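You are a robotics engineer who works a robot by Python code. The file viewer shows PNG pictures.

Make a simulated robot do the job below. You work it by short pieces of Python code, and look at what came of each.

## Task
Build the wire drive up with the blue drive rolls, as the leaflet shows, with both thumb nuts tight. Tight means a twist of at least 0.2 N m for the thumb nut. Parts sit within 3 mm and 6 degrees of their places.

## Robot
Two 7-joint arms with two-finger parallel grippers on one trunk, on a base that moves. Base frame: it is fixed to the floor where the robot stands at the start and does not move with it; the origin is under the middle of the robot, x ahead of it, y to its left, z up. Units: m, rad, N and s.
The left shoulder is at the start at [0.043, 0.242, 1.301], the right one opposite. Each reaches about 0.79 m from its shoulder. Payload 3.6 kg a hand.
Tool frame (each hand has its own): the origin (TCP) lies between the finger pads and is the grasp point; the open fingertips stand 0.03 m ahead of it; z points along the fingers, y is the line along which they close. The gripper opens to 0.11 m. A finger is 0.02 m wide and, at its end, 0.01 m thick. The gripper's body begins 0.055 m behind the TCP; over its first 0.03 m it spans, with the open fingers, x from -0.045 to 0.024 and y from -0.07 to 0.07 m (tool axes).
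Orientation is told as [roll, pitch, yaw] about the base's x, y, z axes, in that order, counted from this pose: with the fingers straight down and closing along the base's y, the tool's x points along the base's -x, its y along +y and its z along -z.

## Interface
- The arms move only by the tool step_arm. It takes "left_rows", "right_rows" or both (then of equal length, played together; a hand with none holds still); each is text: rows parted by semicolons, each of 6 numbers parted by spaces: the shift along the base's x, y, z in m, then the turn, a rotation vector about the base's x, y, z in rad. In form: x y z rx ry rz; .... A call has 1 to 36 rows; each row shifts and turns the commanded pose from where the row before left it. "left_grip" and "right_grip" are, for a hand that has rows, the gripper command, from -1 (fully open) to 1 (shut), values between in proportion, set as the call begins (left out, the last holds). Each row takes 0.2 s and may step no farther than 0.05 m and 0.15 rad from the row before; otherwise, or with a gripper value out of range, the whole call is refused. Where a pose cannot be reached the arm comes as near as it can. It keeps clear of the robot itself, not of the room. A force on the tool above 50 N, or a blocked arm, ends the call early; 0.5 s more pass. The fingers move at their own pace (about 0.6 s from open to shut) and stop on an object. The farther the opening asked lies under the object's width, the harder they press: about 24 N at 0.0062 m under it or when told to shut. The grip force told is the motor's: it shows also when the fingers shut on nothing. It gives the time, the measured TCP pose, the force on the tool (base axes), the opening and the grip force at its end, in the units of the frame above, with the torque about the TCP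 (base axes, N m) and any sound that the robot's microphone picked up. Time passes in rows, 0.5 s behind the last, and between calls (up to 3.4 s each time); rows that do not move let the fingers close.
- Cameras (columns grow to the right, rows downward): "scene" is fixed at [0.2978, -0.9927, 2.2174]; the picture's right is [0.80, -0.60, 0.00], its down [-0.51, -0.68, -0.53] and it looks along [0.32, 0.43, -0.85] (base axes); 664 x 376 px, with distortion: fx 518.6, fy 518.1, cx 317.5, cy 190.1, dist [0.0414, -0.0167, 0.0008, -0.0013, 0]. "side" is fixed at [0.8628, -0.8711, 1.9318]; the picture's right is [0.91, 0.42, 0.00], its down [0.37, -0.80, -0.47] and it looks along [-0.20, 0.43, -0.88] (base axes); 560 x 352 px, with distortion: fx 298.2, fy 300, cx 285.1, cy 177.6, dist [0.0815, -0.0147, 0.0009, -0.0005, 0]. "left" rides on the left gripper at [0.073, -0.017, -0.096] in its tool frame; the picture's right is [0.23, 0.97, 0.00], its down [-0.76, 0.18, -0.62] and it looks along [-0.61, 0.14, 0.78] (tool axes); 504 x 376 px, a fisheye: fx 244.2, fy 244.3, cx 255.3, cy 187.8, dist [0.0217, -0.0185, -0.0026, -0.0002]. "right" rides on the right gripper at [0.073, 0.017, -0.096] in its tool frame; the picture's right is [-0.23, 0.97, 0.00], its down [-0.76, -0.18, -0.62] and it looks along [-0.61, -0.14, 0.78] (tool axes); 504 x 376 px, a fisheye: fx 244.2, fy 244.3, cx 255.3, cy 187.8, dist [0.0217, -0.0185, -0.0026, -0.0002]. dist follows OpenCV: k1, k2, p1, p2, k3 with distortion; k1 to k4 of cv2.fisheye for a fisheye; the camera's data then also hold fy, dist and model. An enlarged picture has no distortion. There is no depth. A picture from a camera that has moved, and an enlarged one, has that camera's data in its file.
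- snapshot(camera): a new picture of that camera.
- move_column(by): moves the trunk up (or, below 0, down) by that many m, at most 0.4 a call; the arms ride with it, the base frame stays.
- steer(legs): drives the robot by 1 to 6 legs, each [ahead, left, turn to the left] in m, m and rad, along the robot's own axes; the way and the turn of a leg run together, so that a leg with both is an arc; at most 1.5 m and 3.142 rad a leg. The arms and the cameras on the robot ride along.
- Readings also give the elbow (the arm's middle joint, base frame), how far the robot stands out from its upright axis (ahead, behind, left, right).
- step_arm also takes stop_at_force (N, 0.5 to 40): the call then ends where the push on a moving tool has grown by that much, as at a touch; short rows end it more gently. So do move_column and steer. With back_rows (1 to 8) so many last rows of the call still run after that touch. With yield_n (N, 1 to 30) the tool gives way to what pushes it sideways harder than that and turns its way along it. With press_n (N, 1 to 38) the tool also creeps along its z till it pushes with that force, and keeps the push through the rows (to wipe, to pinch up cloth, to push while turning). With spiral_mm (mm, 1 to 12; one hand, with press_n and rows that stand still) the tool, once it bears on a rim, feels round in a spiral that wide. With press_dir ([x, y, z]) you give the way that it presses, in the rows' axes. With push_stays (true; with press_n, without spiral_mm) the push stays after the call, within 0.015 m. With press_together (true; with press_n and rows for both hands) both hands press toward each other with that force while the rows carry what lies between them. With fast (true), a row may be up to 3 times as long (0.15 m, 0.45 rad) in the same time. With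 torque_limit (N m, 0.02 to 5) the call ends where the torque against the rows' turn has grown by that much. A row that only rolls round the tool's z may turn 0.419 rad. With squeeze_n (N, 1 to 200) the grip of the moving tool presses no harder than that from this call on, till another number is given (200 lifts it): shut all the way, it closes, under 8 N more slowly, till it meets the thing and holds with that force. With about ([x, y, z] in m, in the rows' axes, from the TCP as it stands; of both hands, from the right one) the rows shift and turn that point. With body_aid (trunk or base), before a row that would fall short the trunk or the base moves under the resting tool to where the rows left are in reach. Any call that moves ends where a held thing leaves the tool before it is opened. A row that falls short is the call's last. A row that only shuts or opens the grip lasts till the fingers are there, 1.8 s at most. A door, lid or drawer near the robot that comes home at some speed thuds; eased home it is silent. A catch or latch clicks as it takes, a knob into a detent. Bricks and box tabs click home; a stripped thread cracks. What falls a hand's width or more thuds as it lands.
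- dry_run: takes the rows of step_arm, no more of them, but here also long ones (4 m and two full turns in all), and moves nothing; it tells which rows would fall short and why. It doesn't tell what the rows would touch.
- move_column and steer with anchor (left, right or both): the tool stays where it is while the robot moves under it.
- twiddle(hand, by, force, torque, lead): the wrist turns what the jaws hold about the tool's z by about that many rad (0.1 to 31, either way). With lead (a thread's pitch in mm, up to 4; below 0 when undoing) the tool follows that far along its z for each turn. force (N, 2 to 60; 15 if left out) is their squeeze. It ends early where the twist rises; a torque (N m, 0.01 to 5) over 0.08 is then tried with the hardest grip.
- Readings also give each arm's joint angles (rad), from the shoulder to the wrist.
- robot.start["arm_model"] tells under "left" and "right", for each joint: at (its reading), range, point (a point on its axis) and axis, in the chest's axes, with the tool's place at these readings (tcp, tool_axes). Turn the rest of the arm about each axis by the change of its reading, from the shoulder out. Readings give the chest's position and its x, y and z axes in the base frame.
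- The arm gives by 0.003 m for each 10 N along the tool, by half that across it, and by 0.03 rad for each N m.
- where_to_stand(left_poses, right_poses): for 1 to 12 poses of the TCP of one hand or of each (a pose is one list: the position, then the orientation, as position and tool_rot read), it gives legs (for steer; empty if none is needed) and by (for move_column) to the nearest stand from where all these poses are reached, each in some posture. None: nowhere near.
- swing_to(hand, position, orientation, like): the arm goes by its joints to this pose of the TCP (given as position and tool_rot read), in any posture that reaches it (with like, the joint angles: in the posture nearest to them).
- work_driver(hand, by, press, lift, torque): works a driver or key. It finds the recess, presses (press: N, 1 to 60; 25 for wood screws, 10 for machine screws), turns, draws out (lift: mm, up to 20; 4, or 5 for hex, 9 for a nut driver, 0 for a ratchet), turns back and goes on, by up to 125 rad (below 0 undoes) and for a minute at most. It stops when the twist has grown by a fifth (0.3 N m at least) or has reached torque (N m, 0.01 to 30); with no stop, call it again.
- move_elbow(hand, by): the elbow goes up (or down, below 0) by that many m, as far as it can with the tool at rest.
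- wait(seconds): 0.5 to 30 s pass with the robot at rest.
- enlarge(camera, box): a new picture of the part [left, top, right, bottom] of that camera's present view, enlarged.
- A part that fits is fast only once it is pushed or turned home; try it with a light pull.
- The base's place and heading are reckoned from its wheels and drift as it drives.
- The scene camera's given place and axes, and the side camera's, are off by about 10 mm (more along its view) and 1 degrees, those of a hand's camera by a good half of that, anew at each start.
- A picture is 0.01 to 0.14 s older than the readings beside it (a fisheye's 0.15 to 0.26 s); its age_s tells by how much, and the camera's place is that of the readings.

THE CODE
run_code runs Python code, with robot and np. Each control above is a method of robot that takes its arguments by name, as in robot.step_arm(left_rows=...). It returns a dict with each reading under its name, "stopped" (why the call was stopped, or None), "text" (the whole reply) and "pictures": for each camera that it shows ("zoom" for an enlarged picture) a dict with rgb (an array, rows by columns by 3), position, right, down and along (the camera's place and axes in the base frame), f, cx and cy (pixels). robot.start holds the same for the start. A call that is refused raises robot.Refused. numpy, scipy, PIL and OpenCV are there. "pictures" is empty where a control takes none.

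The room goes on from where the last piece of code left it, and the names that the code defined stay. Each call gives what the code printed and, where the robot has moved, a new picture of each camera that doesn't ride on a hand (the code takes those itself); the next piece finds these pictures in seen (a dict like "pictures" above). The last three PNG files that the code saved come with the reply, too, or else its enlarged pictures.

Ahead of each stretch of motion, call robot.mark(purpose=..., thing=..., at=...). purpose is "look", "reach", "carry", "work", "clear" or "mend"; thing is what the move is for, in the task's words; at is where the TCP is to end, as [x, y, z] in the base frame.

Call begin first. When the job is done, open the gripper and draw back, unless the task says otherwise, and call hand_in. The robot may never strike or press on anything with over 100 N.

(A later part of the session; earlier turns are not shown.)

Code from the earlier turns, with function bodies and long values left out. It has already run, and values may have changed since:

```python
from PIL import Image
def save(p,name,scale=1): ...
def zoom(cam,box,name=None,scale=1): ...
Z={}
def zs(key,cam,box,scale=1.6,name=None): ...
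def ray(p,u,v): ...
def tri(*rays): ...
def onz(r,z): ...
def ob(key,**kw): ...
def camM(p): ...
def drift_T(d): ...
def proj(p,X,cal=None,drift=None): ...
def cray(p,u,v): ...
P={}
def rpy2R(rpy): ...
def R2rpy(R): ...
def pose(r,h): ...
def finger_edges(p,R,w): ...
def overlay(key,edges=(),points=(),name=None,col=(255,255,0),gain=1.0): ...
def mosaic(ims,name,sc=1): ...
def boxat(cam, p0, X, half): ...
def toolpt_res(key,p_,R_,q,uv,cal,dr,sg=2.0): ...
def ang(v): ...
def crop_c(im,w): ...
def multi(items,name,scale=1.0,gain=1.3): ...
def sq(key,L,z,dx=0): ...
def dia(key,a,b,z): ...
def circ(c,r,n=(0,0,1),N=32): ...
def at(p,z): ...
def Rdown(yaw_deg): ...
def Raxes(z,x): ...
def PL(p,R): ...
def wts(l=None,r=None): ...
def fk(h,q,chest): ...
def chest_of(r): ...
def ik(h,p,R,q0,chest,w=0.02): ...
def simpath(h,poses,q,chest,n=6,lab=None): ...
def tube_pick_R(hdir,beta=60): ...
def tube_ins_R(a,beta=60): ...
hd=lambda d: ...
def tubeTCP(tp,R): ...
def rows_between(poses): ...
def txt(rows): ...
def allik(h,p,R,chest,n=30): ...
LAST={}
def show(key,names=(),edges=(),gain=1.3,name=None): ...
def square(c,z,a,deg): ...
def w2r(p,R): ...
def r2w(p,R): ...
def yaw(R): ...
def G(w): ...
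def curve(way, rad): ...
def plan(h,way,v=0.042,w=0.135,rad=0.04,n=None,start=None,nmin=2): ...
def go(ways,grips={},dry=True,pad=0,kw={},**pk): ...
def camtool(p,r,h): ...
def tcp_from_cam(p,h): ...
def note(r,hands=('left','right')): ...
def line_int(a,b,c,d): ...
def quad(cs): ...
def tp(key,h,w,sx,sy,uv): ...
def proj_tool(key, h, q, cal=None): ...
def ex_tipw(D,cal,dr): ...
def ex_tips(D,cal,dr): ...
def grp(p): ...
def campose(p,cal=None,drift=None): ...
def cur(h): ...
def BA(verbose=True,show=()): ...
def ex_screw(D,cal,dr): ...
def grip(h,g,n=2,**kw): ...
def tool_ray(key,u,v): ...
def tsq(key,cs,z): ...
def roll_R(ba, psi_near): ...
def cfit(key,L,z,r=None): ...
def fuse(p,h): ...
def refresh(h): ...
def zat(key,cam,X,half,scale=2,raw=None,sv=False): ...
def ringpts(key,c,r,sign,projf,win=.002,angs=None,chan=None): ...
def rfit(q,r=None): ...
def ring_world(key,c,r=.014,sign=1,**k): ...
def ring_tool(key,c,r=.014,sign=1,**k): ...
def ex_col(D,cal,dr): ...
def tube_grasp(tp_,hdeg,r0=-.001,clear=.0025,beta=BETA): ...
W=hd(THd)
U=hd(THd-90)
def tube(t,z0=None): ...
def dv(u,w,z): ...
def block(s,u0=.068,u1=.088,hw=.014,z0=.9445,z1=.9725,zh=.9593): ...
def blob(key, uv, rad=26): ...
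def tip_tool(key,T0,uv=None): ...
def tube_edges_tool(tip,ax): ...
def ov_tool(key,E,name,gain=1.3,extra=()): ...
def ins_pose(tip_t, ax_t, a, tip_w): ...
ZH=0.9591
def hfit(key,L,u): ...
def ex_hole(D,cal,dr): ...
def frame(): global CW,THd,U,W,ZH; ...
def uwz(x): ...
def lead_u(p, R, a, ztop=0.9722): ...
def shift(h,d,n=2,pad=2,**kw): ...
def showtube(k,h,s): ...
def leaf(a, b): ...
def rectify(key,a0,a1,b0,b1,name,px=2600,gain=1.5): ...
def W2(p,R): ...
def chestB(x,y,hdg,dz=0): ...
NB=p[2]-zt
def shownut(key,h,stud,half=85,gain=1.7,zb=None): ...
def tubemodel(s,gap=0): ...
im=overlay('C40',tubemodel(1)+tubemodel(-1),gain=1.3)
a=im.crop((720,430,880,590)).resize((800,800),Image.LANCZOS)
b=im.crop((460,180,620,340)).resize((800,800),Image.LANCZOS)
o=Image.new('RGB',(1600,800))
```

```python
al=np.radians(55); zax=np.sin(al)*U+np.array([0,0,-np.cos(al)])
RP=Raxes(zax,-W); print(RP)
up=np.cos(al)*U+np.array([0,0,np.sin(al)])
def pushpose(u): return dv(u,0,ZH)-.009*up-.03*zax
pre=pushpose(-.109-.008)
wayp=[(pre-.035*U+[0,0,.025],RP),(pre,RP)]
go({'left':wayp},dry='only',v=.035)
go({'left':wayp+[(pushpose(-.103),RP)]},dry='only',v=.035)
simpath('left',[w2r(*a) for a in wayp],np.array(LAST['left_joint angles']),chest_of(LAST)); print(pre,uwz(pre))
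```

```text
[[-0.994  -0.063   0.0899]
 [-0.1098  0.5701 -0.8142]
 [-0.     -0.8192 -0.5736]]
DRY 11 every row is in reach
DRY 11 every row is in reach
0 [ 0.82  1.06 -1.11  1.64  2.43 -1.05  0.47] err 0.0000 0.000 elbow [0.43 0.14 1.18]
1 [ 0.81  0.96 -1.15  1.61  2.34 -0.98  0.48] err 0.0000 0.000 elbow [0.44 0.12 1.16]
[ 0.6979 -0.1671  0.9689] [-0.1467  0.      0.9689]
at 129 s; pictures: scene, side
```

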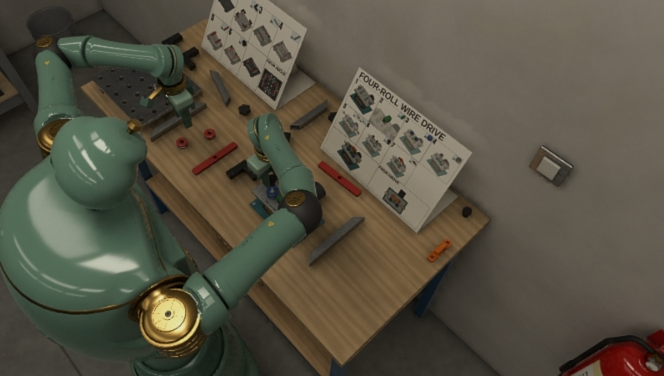

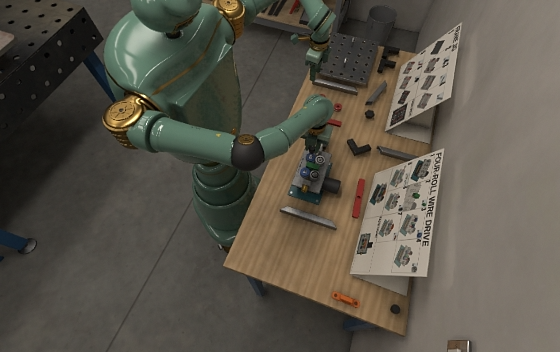

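```python
def pushpose(u): return dv(u,0,ZH)-.007*up-.03*zax
pre=pushpose(-.109-.007)
robot.mark(purpose='reach',thing='white tube',at=w2r(pre,np.eye(3))[0].tolist())
r=go({'left':[(pre-.035*U+[0,0,.025],RP),(pre,RP)]},{'left':G(.001)},v=.035)
zat('R42','right',dv(-.1,0,.96),45); show('R42',[],tubemodel(-1,.0017),gain=1.6)
zat('L42','left',dv(-.105,0,.96),70); show('L42',[],tubemodel(-1,.0017),gain=1.6)
```

```text
t 132.2 stopped: None
  left [0.7016, -0.1702, 0.9709] [-0.955, -0.001, 0.112] [-1.3, 0.1, -0.1] [-0.04, -0.02, 0.02] 0.0 18.4 [0.82, 0.965, -1.155, 1.621, 2.334, -0.974, 0.49]
  + left joints allow a turn about the tool's z of [3.84, -2.967]
   left rows 11 err mm [-0.3  1.2  1. ] deg [ 0.21 -0.06 -0.22]
R42 {}
L42 {}
at 132 s; pictures: scene, side, R42.png, L42.png
```

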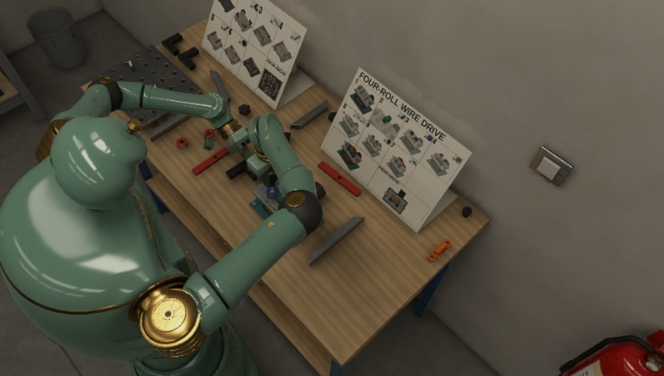

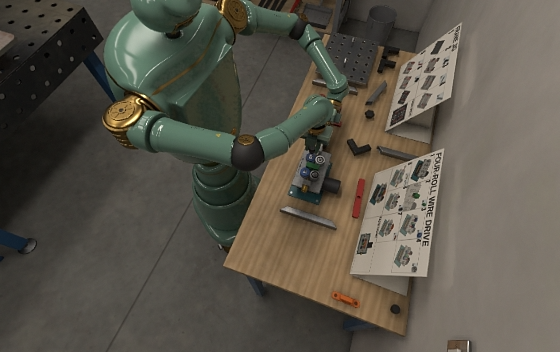

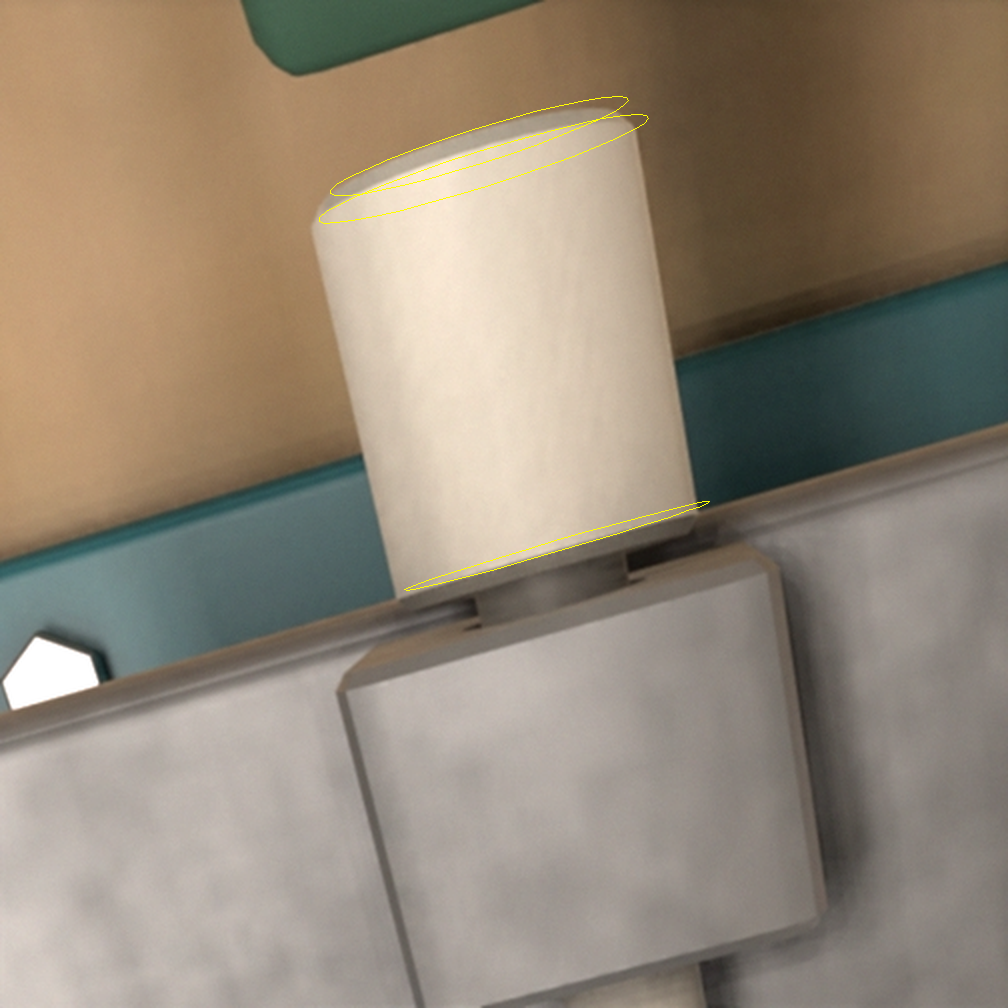

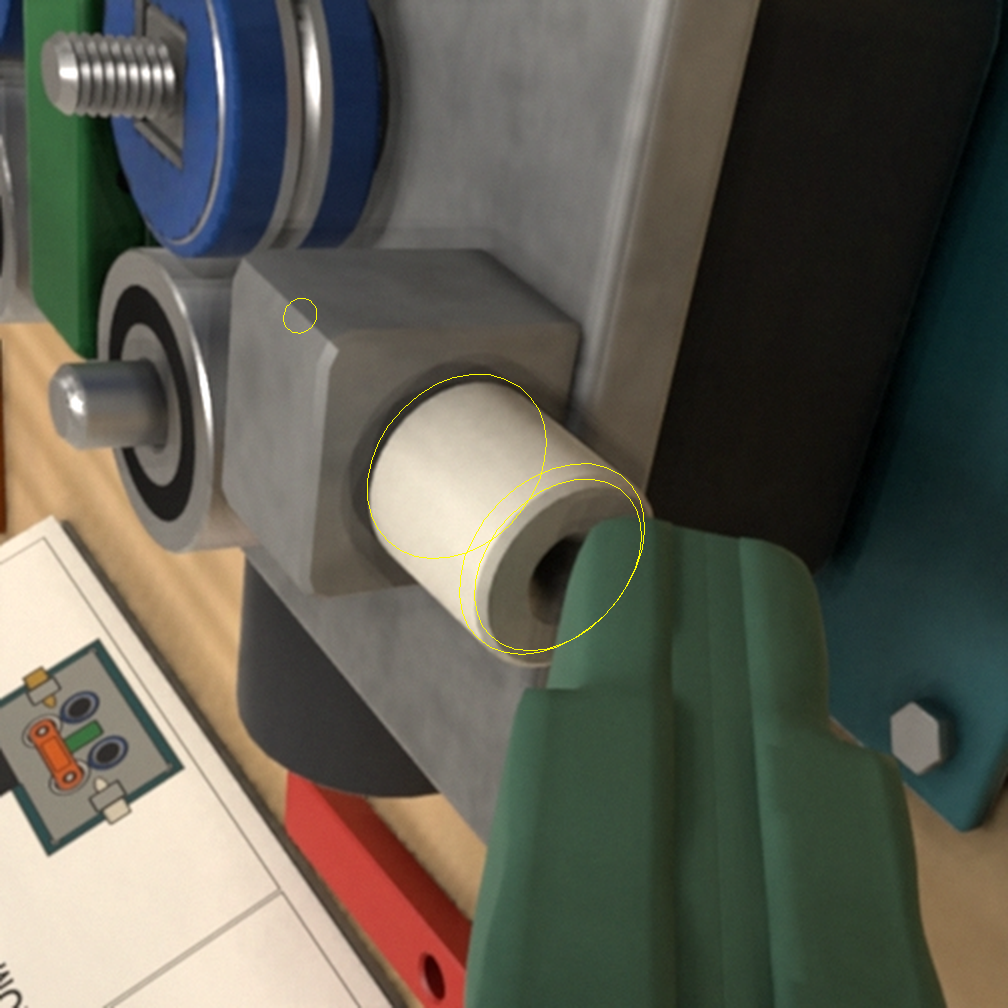

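```python
robot.mark(purpose='work',thing='white tube',at=w2r(pushpose(-.107),np.eye(3))[0].tolist())
dr=w2r(np.zeros(3),np.eye(3))[1]@U
rows=[np.r_[dr*s,0,0,0] for s in [.003,.002,.0015]+[.001]*10]
r=robot.step_arm(left_rows=txt(rows),stop_at_force=9); note(r,hands=['left']); print(uwz(cur('left')[0]))
zat('R43','right',dv(-.1,0,.96),45); show('R43',[],tubemodel(-1,.0),gain=1.6)
```

```text
t 134.8 stopped: stopped in row 10 (left hand): the force on the tool changed by as much as was asked; the commanded pose now lies on the row's line, as far along as the tool got
  left [0.7023, -0.1785, 0.9723] [-0.956, -0.001, 0.112] [-0.1, 4.0, 0.9] [0.0, 0.0, -0.03] 0.0 18.8 [0.826, 0.951, -1.161, 1.628, 2.311, -0.962, 0.513]
  + left joints allow a turn about the tool's z of [3.84, -2.967]
  + stopped in row 10 (left hand) the force on the tool changed by as much as was asked; the commanded pose now lies on the row's line, as far along as the tool got
[-0.1377  0.0003  0.9724]
R43 {}
at 135 s; pictures: scene, side, R43.png
```

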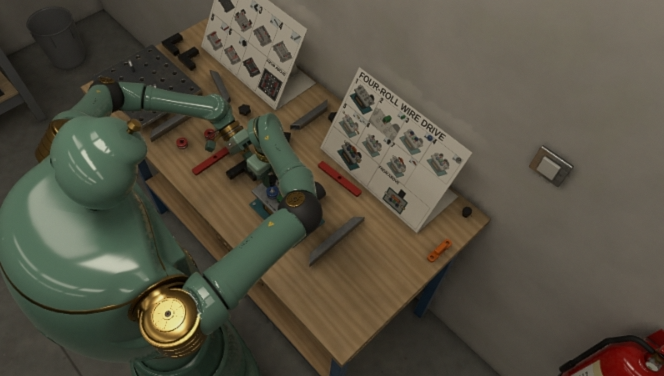

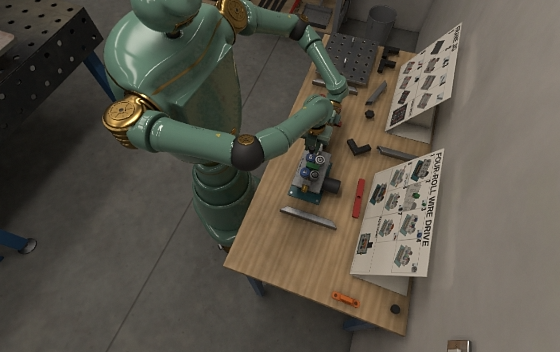

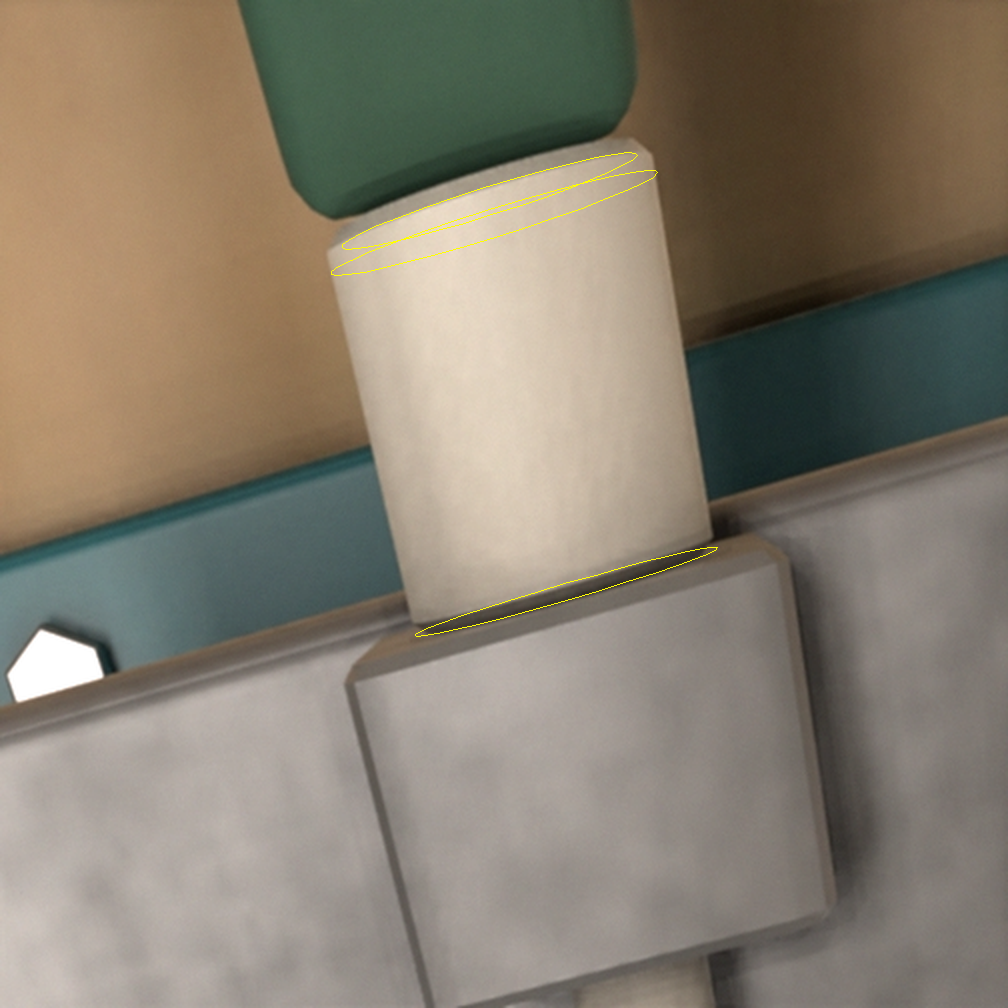

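```python
zat('L43','left',at(P['shaftIN'],.995),55)
pr_,Rr_=cur('right'); nb=pr_+Rr_@np.array([0,0,NB])
show('L43',['shaftIN','axleIN'],circ(nb,.011)+circ(P['shaftIN'],.004)+[(nb,at(nb,.9775))],gain=1.8); print(nb,P['shaftIN'],uwz(nb),uwz(P['shaftIN']))
zat('L44','left',at(P['shaftIN'],.972),16); show('L44',[],[(at(P['shaftIN'],z)-.006*W,at(P['shaftIN'],z)-.0045*W) for z in np.arange(.9665,.978,.00125)],gain=1.5)
```

```text
L43 {'shaftIN': (786, 630), 'axleIN': (784, 928)}
[ 0.6921 -0.2812  1.0038] [ 0.6919 -0.2812  0.9775] [-0.0339 -0.0184  1.0038] [-0.034  -0.0185  0.9775]
L44 {}
at 135 s; pictures: L43.png, L44.png
```

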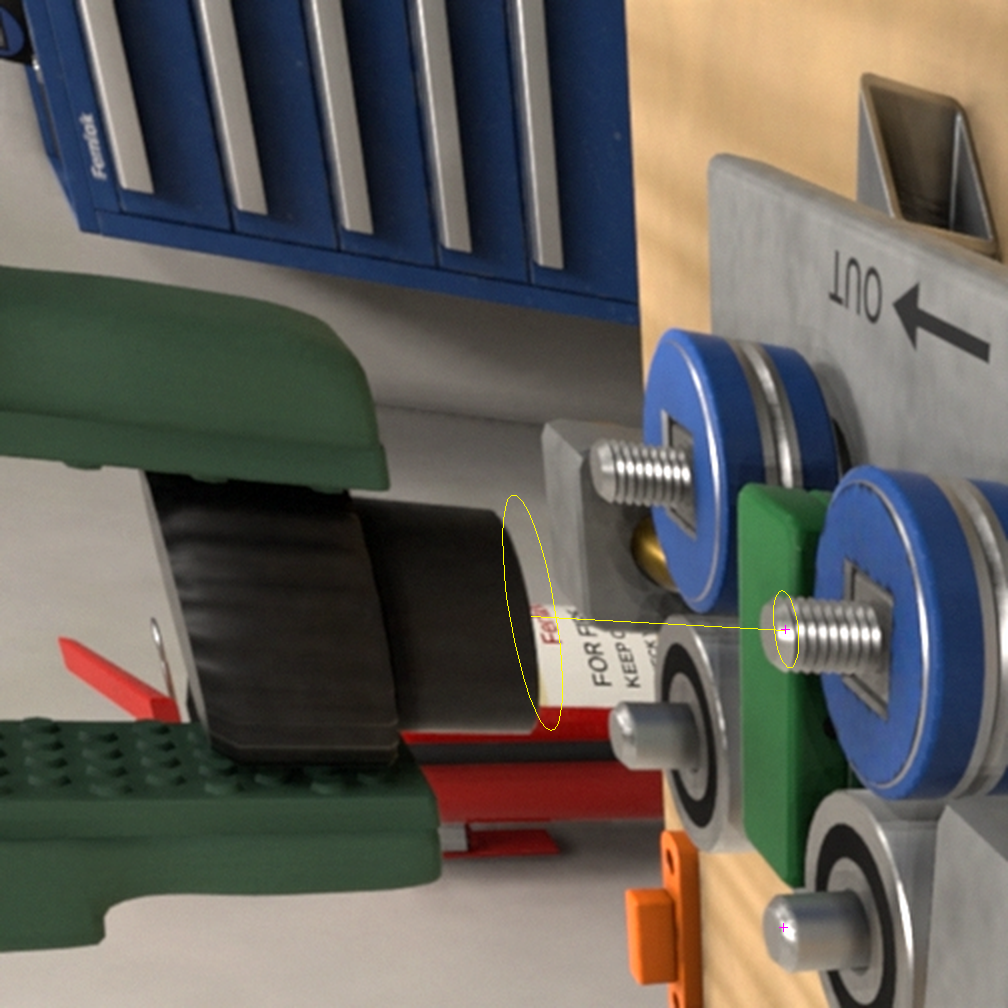

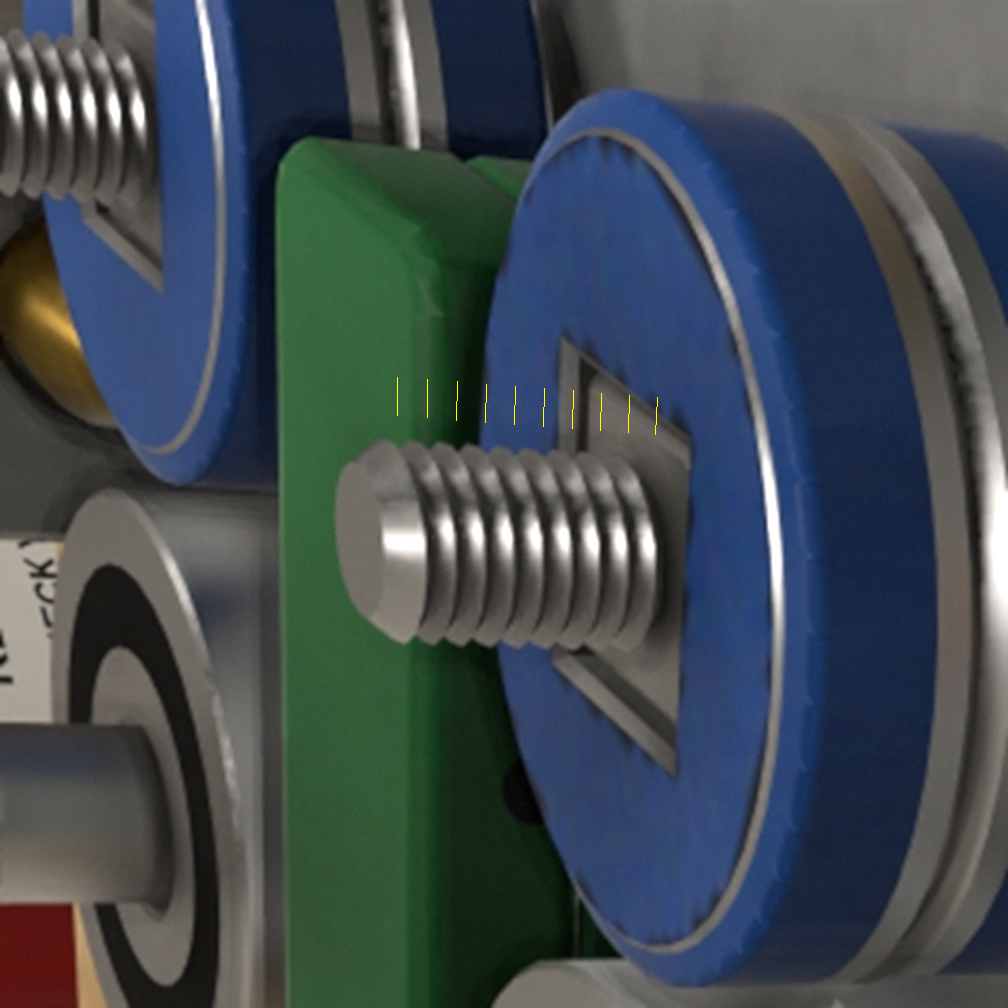

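```python
LP=np.array([0.575,-0.04,1.14])
robot.mark(purpose='clear',thing='white tube',at=w2r(LP,np.eye(3))[0].tolist())
p,R=cur('left')
r=go({'left':[(p-.04*U+[0,0,.02],R),(LP,Rdown(0))]},{'left':G(.044)},v=.04)
zat('R44','right',(P['shaftIN']+P['axleIN'])/2,42); show('R44',['shaftIN','axleIN'],circ(P['shaftIN'],.004)+circ(P['axleIN'],.004),gain=1.7)
zat('R45','right',dv(-.09,0,.96),45); show('R45',[],tubemodel(-1,.0),gain=1.6)
print(uwz(cur('right')[0]),cur('right')[1][:,2])
```

```text
t 137.3 stopped: None
  left [0.5776, -0.044, 1.1379] [0.0, -0.007, 0.009] [-0.5, 0.6, 0.6] [0.0, 0.03, 0.0] 0.0438 0.1 [1.443, 1.346, -1.26, 2.34, 2.325, -2.079, 1.703]
  + left joints allow a turn about the tool's z of [5.236, -1.396]
   left rows 11 err mm [ 0.1 -1.3 -2.4] deg [-0.02 -0.44  0.41]
R44 {'shaftIN': (201, 609), 'axleIN': (797, 477)}
R45 {}
[-0.0336 -0.0183  1.0441] [-0.0003  0.0021 -1.    ]
at 137 s; pictures: scene, side, R44.png, R45.png
```

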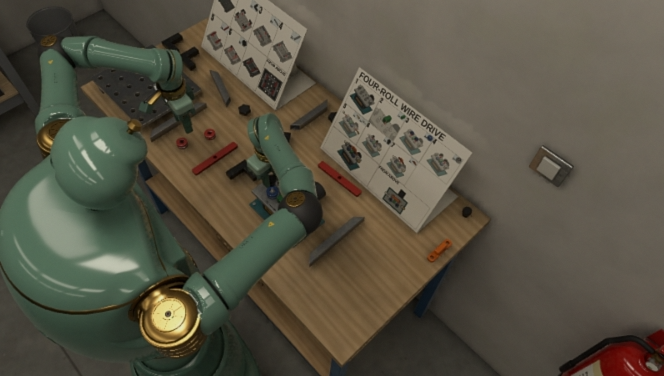

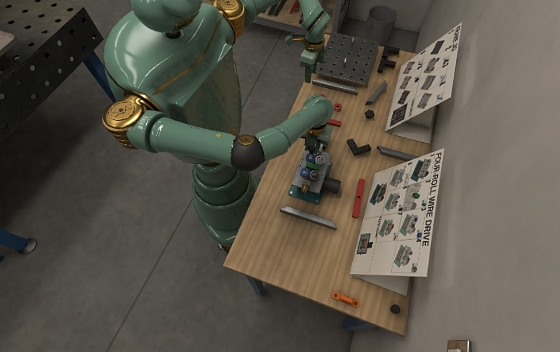

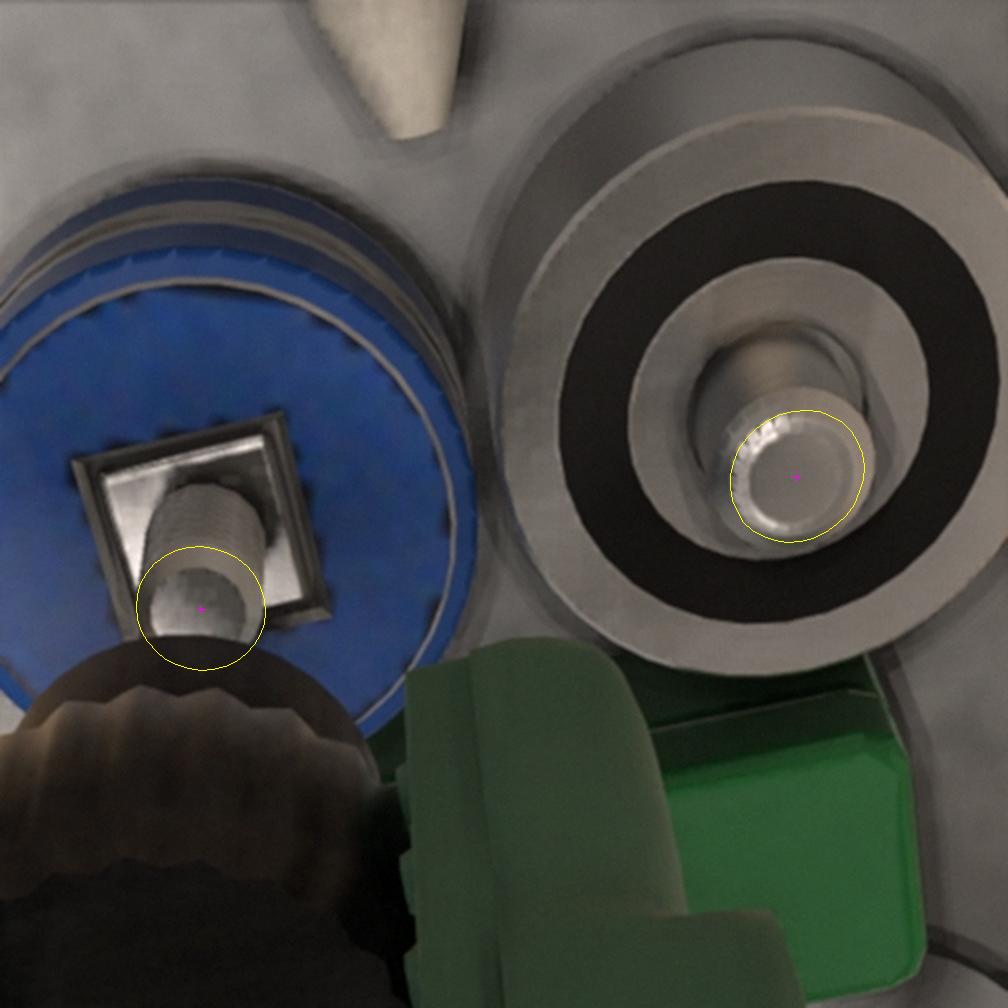

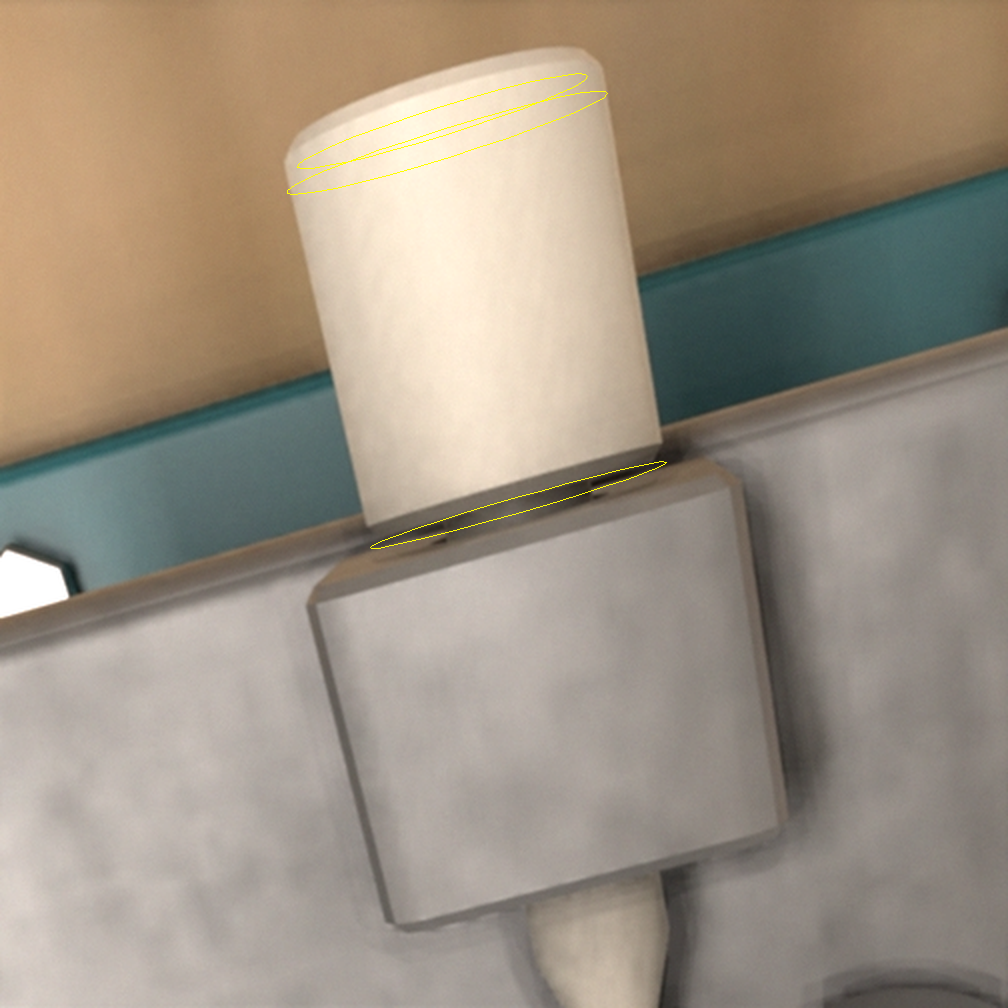

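```python
ob('R44',shaftIN=(198,610),axleIN=(795,477)); BA(0); frame()
sI=P['shaftIN'].copy(); p,R=cur('right'); print(uwz(p),uwz(sI))
robot.mark(purpose='carry',thing='thumb nut',at=w2r(at(sI,0.9777+NB-.002),np.eye(3))[0].tolist())
Rw=w2r(np.zeros(3),np.eye(3))[1]
d=sI-p; d[2]=0
rows=[np.r_[Rw@(d/4+[0,0,-.005]),0,0,0]]*4+[np.r_[0,0,-s,0,0,0] for s in [.003,.002]+[.001]*10]
r=robot.step_arm(right_rows=txt(rows),stop_at_force=4); note(r,hands=['right']); p,R=cur('right'); print(uwz(p),'nut bottom',p[2]-NB)
shownut('R46','right',sI,half=80)
zat('S46','side',at(sI,.985),12); show('S46',['shaftIN'],circ(at(sI,p[2]-NB),.0105),gain=1.5)
```

```text
[-0.0335 -0.0182  1.044 ] [-0.034  -0.0185  0.9775]
t 140.7 stopped: None
  right [0.6955, -0.2823, 1.0116] [-0.001, 0.0, -1.455] [-1.5, -0.9, 2.0] [-0.07, 0.06, 0.0] 0.026 24.2 [1.6, -0.094, -1.869, 1.253, -1.953, 1.524, -0.789]
  + right joints allow a turn about the tool's z of [4.189, -2.269]
[-0.0341 -0.0183  1.0114] nut bottom 0.970971863765304
{'axleIN': array([902., 461.]), 'axleOUT': array([953., 943.]), 'shaftIN': array([530., 539.]), 'shaftOUT': array([667., 990.])}
S46 {'shaftIN': (583, 387)}
at 141 s; pictures: scene, side, R46.png, S46.png
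```

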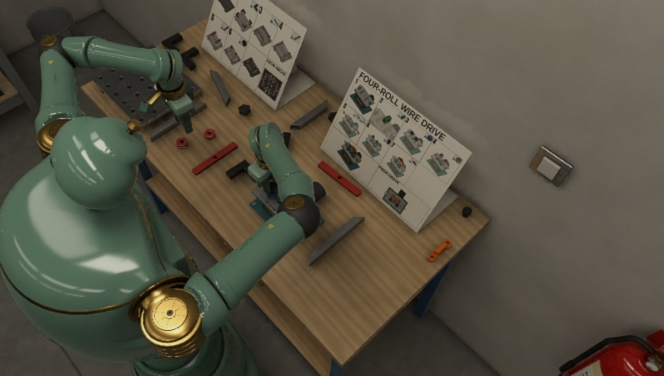

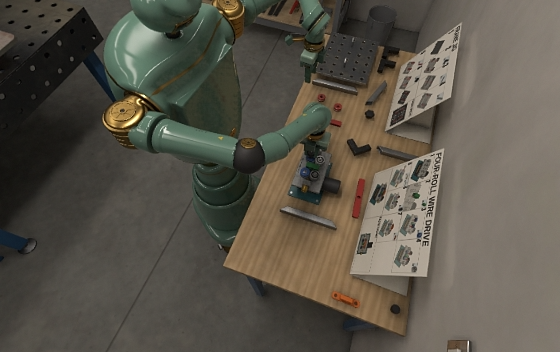

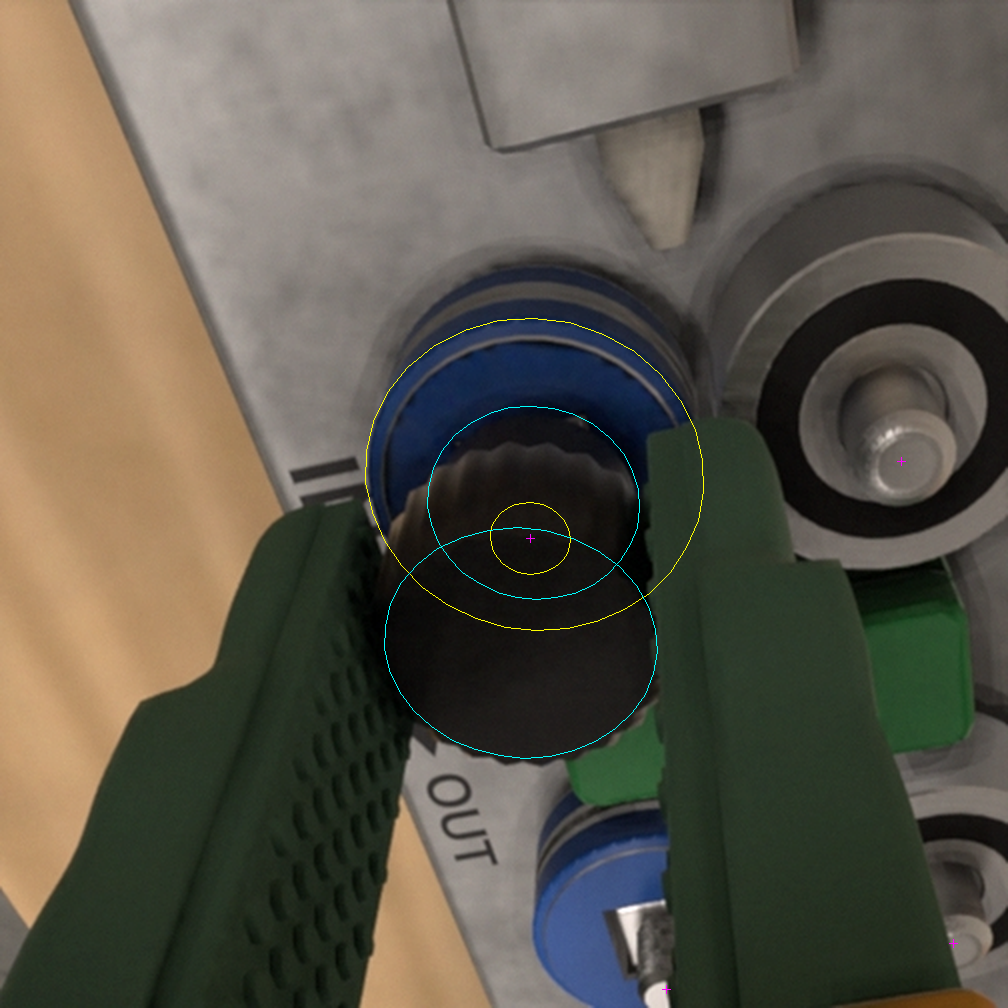

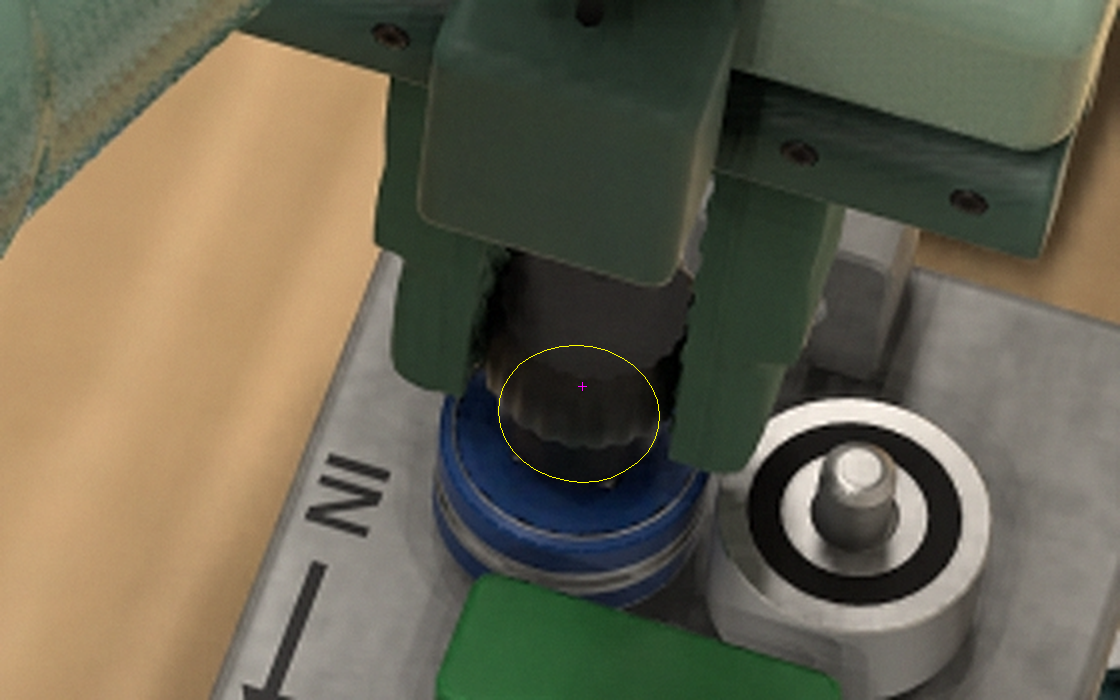

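```python
robot.mark(purpose='work',thing='thumb nut',at=w2r(at(sI,0.966+NB),np.eye(3))[0].tolist())
r=robot.twiddle(hand='right',by=6.3,force=15,torque=0.35,lead=1.25); print(r['text']); note(r,hands=['right']); p,R=cur('right'); print(uwz(p),yaw(R))
shownut('R47','right',sI,half=80)
zat('S47','side',at(sI,.985),12); show('S47',['shaftIN'],circ(at(sI,p[2]-NB),.0105),gain=1.5)
```

```text
time: 157.9
left_position: [0.5777, -0.0442, 1.1377]
left_tool_rot: [0.001, -0.003, 0.008]
left_contact_force: [-0.3, 0.0, -0.2]
left_mean force: [-0.01, -0.1, -0.04]
left_wrist_torque: [0.03, -0.02, -0.01]
left_grip_width: 0.0438
left_finger_force: 0.1
left_joint angles: [1.442, 1.344, -1.262, 2.337, 2.323, -2.077, 1.702]
left_elbow: [0.3948, 0.1782, 1.2925]
right_position: [0.6958, -0.2839, 1.0095]
right_tool_rot: [0.001, 0.007, 1.66]
right_contact_force: [0.6, -0.3, -0.1]
right_mean force: [-0.71, -0.09, -0.6]
right_wrist_torque: [0.0, 0.0, 0.0]
right_grip_width: 0.0413
right_finger_force: 0.2
right_joint angles: [1.463, -0.068, -1.681, 1.255, -2.231, 1.717, 2.297]
right_elbow: [0.6011, -0.5519, 1.2472]
trunk travel left (down, up): [-0.416, 0.347]
robot x, y, heading: [0.2538, -0.3596, -0.003]
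stands out: [0.5, 0.31, 0.607, 0.298]
chest position: [0.2783, -0.36, 1.3036]
chest axes: [[0.998, -0.0013, -0.0636], [0.0013, 1.0, -0.0002], [0.0636, 0.0001, 0.998]]
fingers rolled: 6.301
strokes: 3
t 157.9 stopped: None
  right [0.6958, -0.2839, 1.0095] [0.001, 0.007, 1.66] [0.6, -0.3, -0.1] [0.0, 0.0, 0.0] 0.0413 0.2 [1.463, -0.068, -1.681, 1.255, -2.231, 1.717, 2.297]
  + left_mean force [-0.01, -0.1, -0.04]
  + right_mean force [-0.71, -0.09, -0.6]
  + fingers rolled 6.301
  + strokes 3
[-0.034  -0.0183  1.0093] 94.84546848978516
{'axleIN': array([179., 616.]), 'axleOUT': array([-239., -160.]), 'shaftIN': array([524., 535.]), 'shaftOUT': array([ 238., -328.])}
S47 {'shaftIN': (583, 387)}
at 158 s; pictures: scene, side, R47.png, S47.png
```

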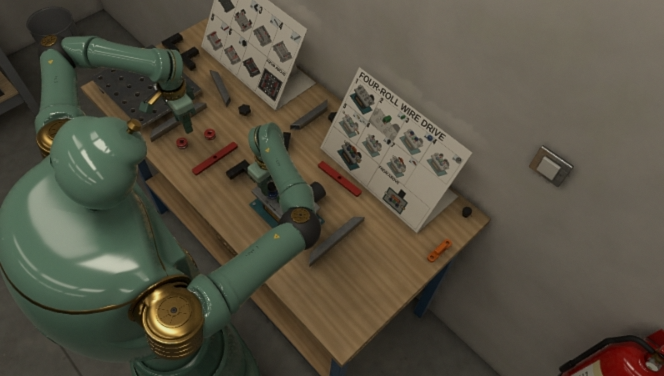

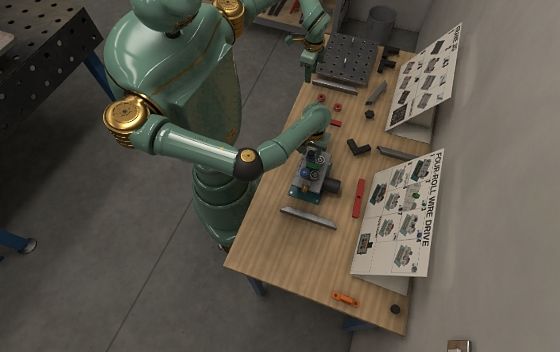

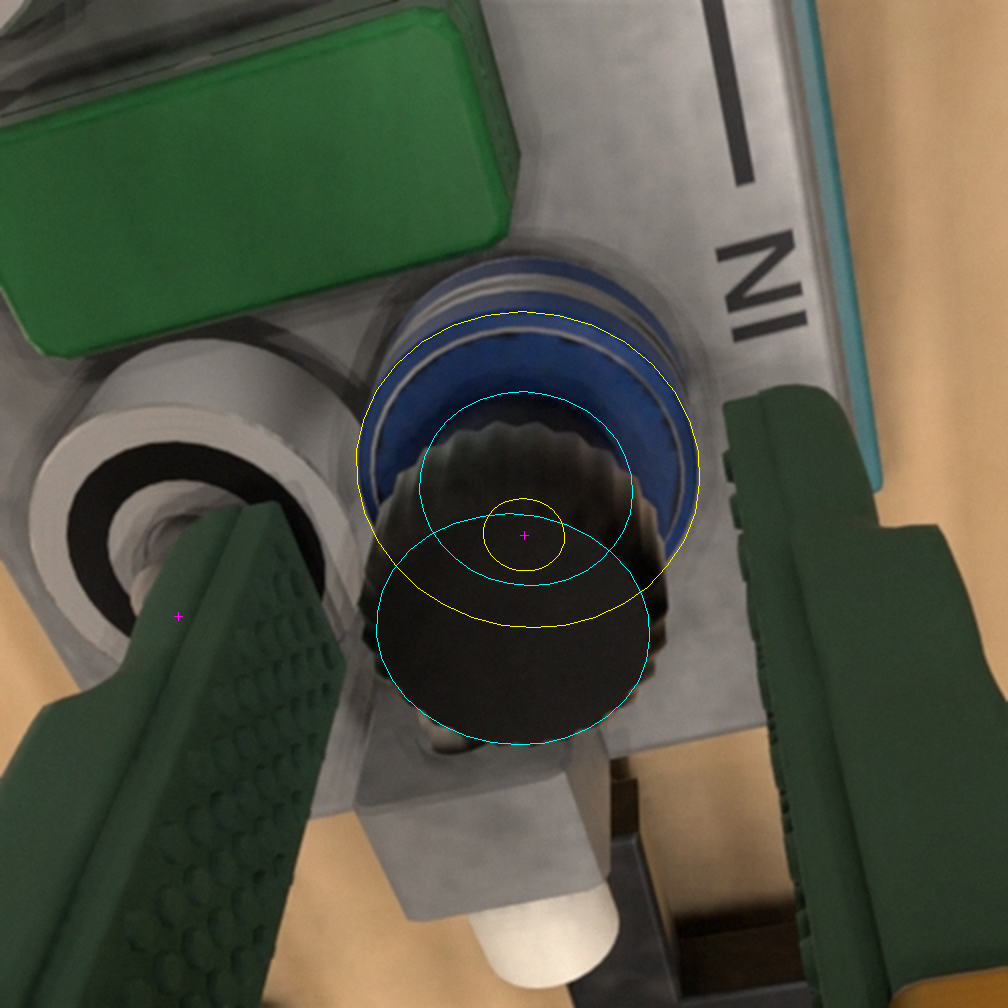

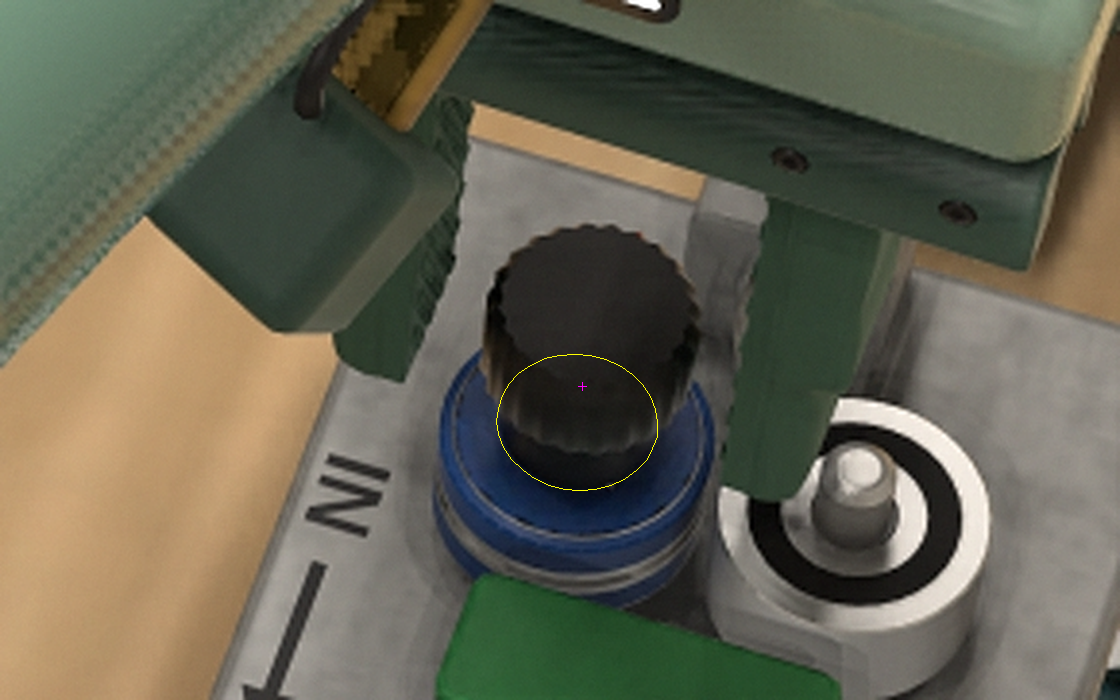

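```python
r=robot.twiddle(hand='right',by=25,force=15,torque=0.35,lead=1.25); print(r['text']); note(r,hands=['right']); p,R=cur('right'); print(uwz(p),yaw(R))
shownut('R48','right',sI,half=80)
zat('S48','side',at(sI,.985),12); show('S48',['shaftIN'],circ(at(sI,.966),.0105),gain=1.5)
```

```text
time: 218.8
left_position: [0.5777, -0.0441, 1.1378]
left_tool_rot: [0.001, -0.003, 0.008]
left_contact_force: [0.0, -0.1, -0.7]
left_mean force: [0.17, 0.09, -0.07]
left_wrist_torque: [-0.03, 0.03, -0.02]
left_grip_width: 0.0438
left_finger_force: 0.1
left_joint angles: [1.442, 1.344, -1.262, 2.337, 2.323, -2.077, 1.702]
left_elbow: [0.3948, 0.1782, 1.2925]
right_position: [0.6954, -0.2829, 1.0073]
right_tool_rot: [0.001, 0.003, -2.396]
right_contact_force: [0.7, -0.1, 0.0]
right_mean force: [-0.06, -0.08, 0.24]
right_wrist_torque: [0.04, -0.02, -0.01]
right_grip_width: 0.0408
right_finger_force: 0.1
right_joint angles: [1.663, -0.119, -1.977, 1.257, -1.812, 1.408, 0.188]
right_elbow: [0.605, -0.5409, 1.2988]
trunk travel left (down, up): [-0.417, 0.346]
robot x, y, heading: [0.2538, -0.3596, -0.003]
stands out: [0.532, 0.31, 0.607, 0.301]
chest position: [0.2783, -0.36, 1.3036]
chest axes: [[0.998, -0.0013, -0.0636], [0.0013, 1.0, -0.0002], [0.0636, 0.0001, 0.998]]
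fingers rolled: 13.334
strokes: 7
stopped: the twist at the wrist rose to the torque asked for
t 218.8 stopped: the twist at the wrist rose to the torque asked for
  right [0.6954, -0.2829, 1.0073] [0.001, 0.003, -2.396] [0.7, -0.1, 0.0] [0.04, -0.02, -0.01] 0.0408 0.1 [1.663, -0.119, -1.977, 1.257, -1.812, 1.408, 0.188]
  + left_mean force [0.17, 0.09, -0.07]
  + right_mean force [-0.06, -0.08, 0.24]
  + fingers rolled 13.334
  + strokes 7
[-0.035  -0.0187  1.0075] -137.4027515968802
{'axleIN': array([691., 163.]), 'axleOUT': array([1342.,  461.]), 'shaftIN': array([526., 533.]), 'shaftOUT': array([1102.,  748.])}
S48 {'shaftIN': (583, 387)}
at 219 s; pictures: scene, side, R48.png, S48.png
```

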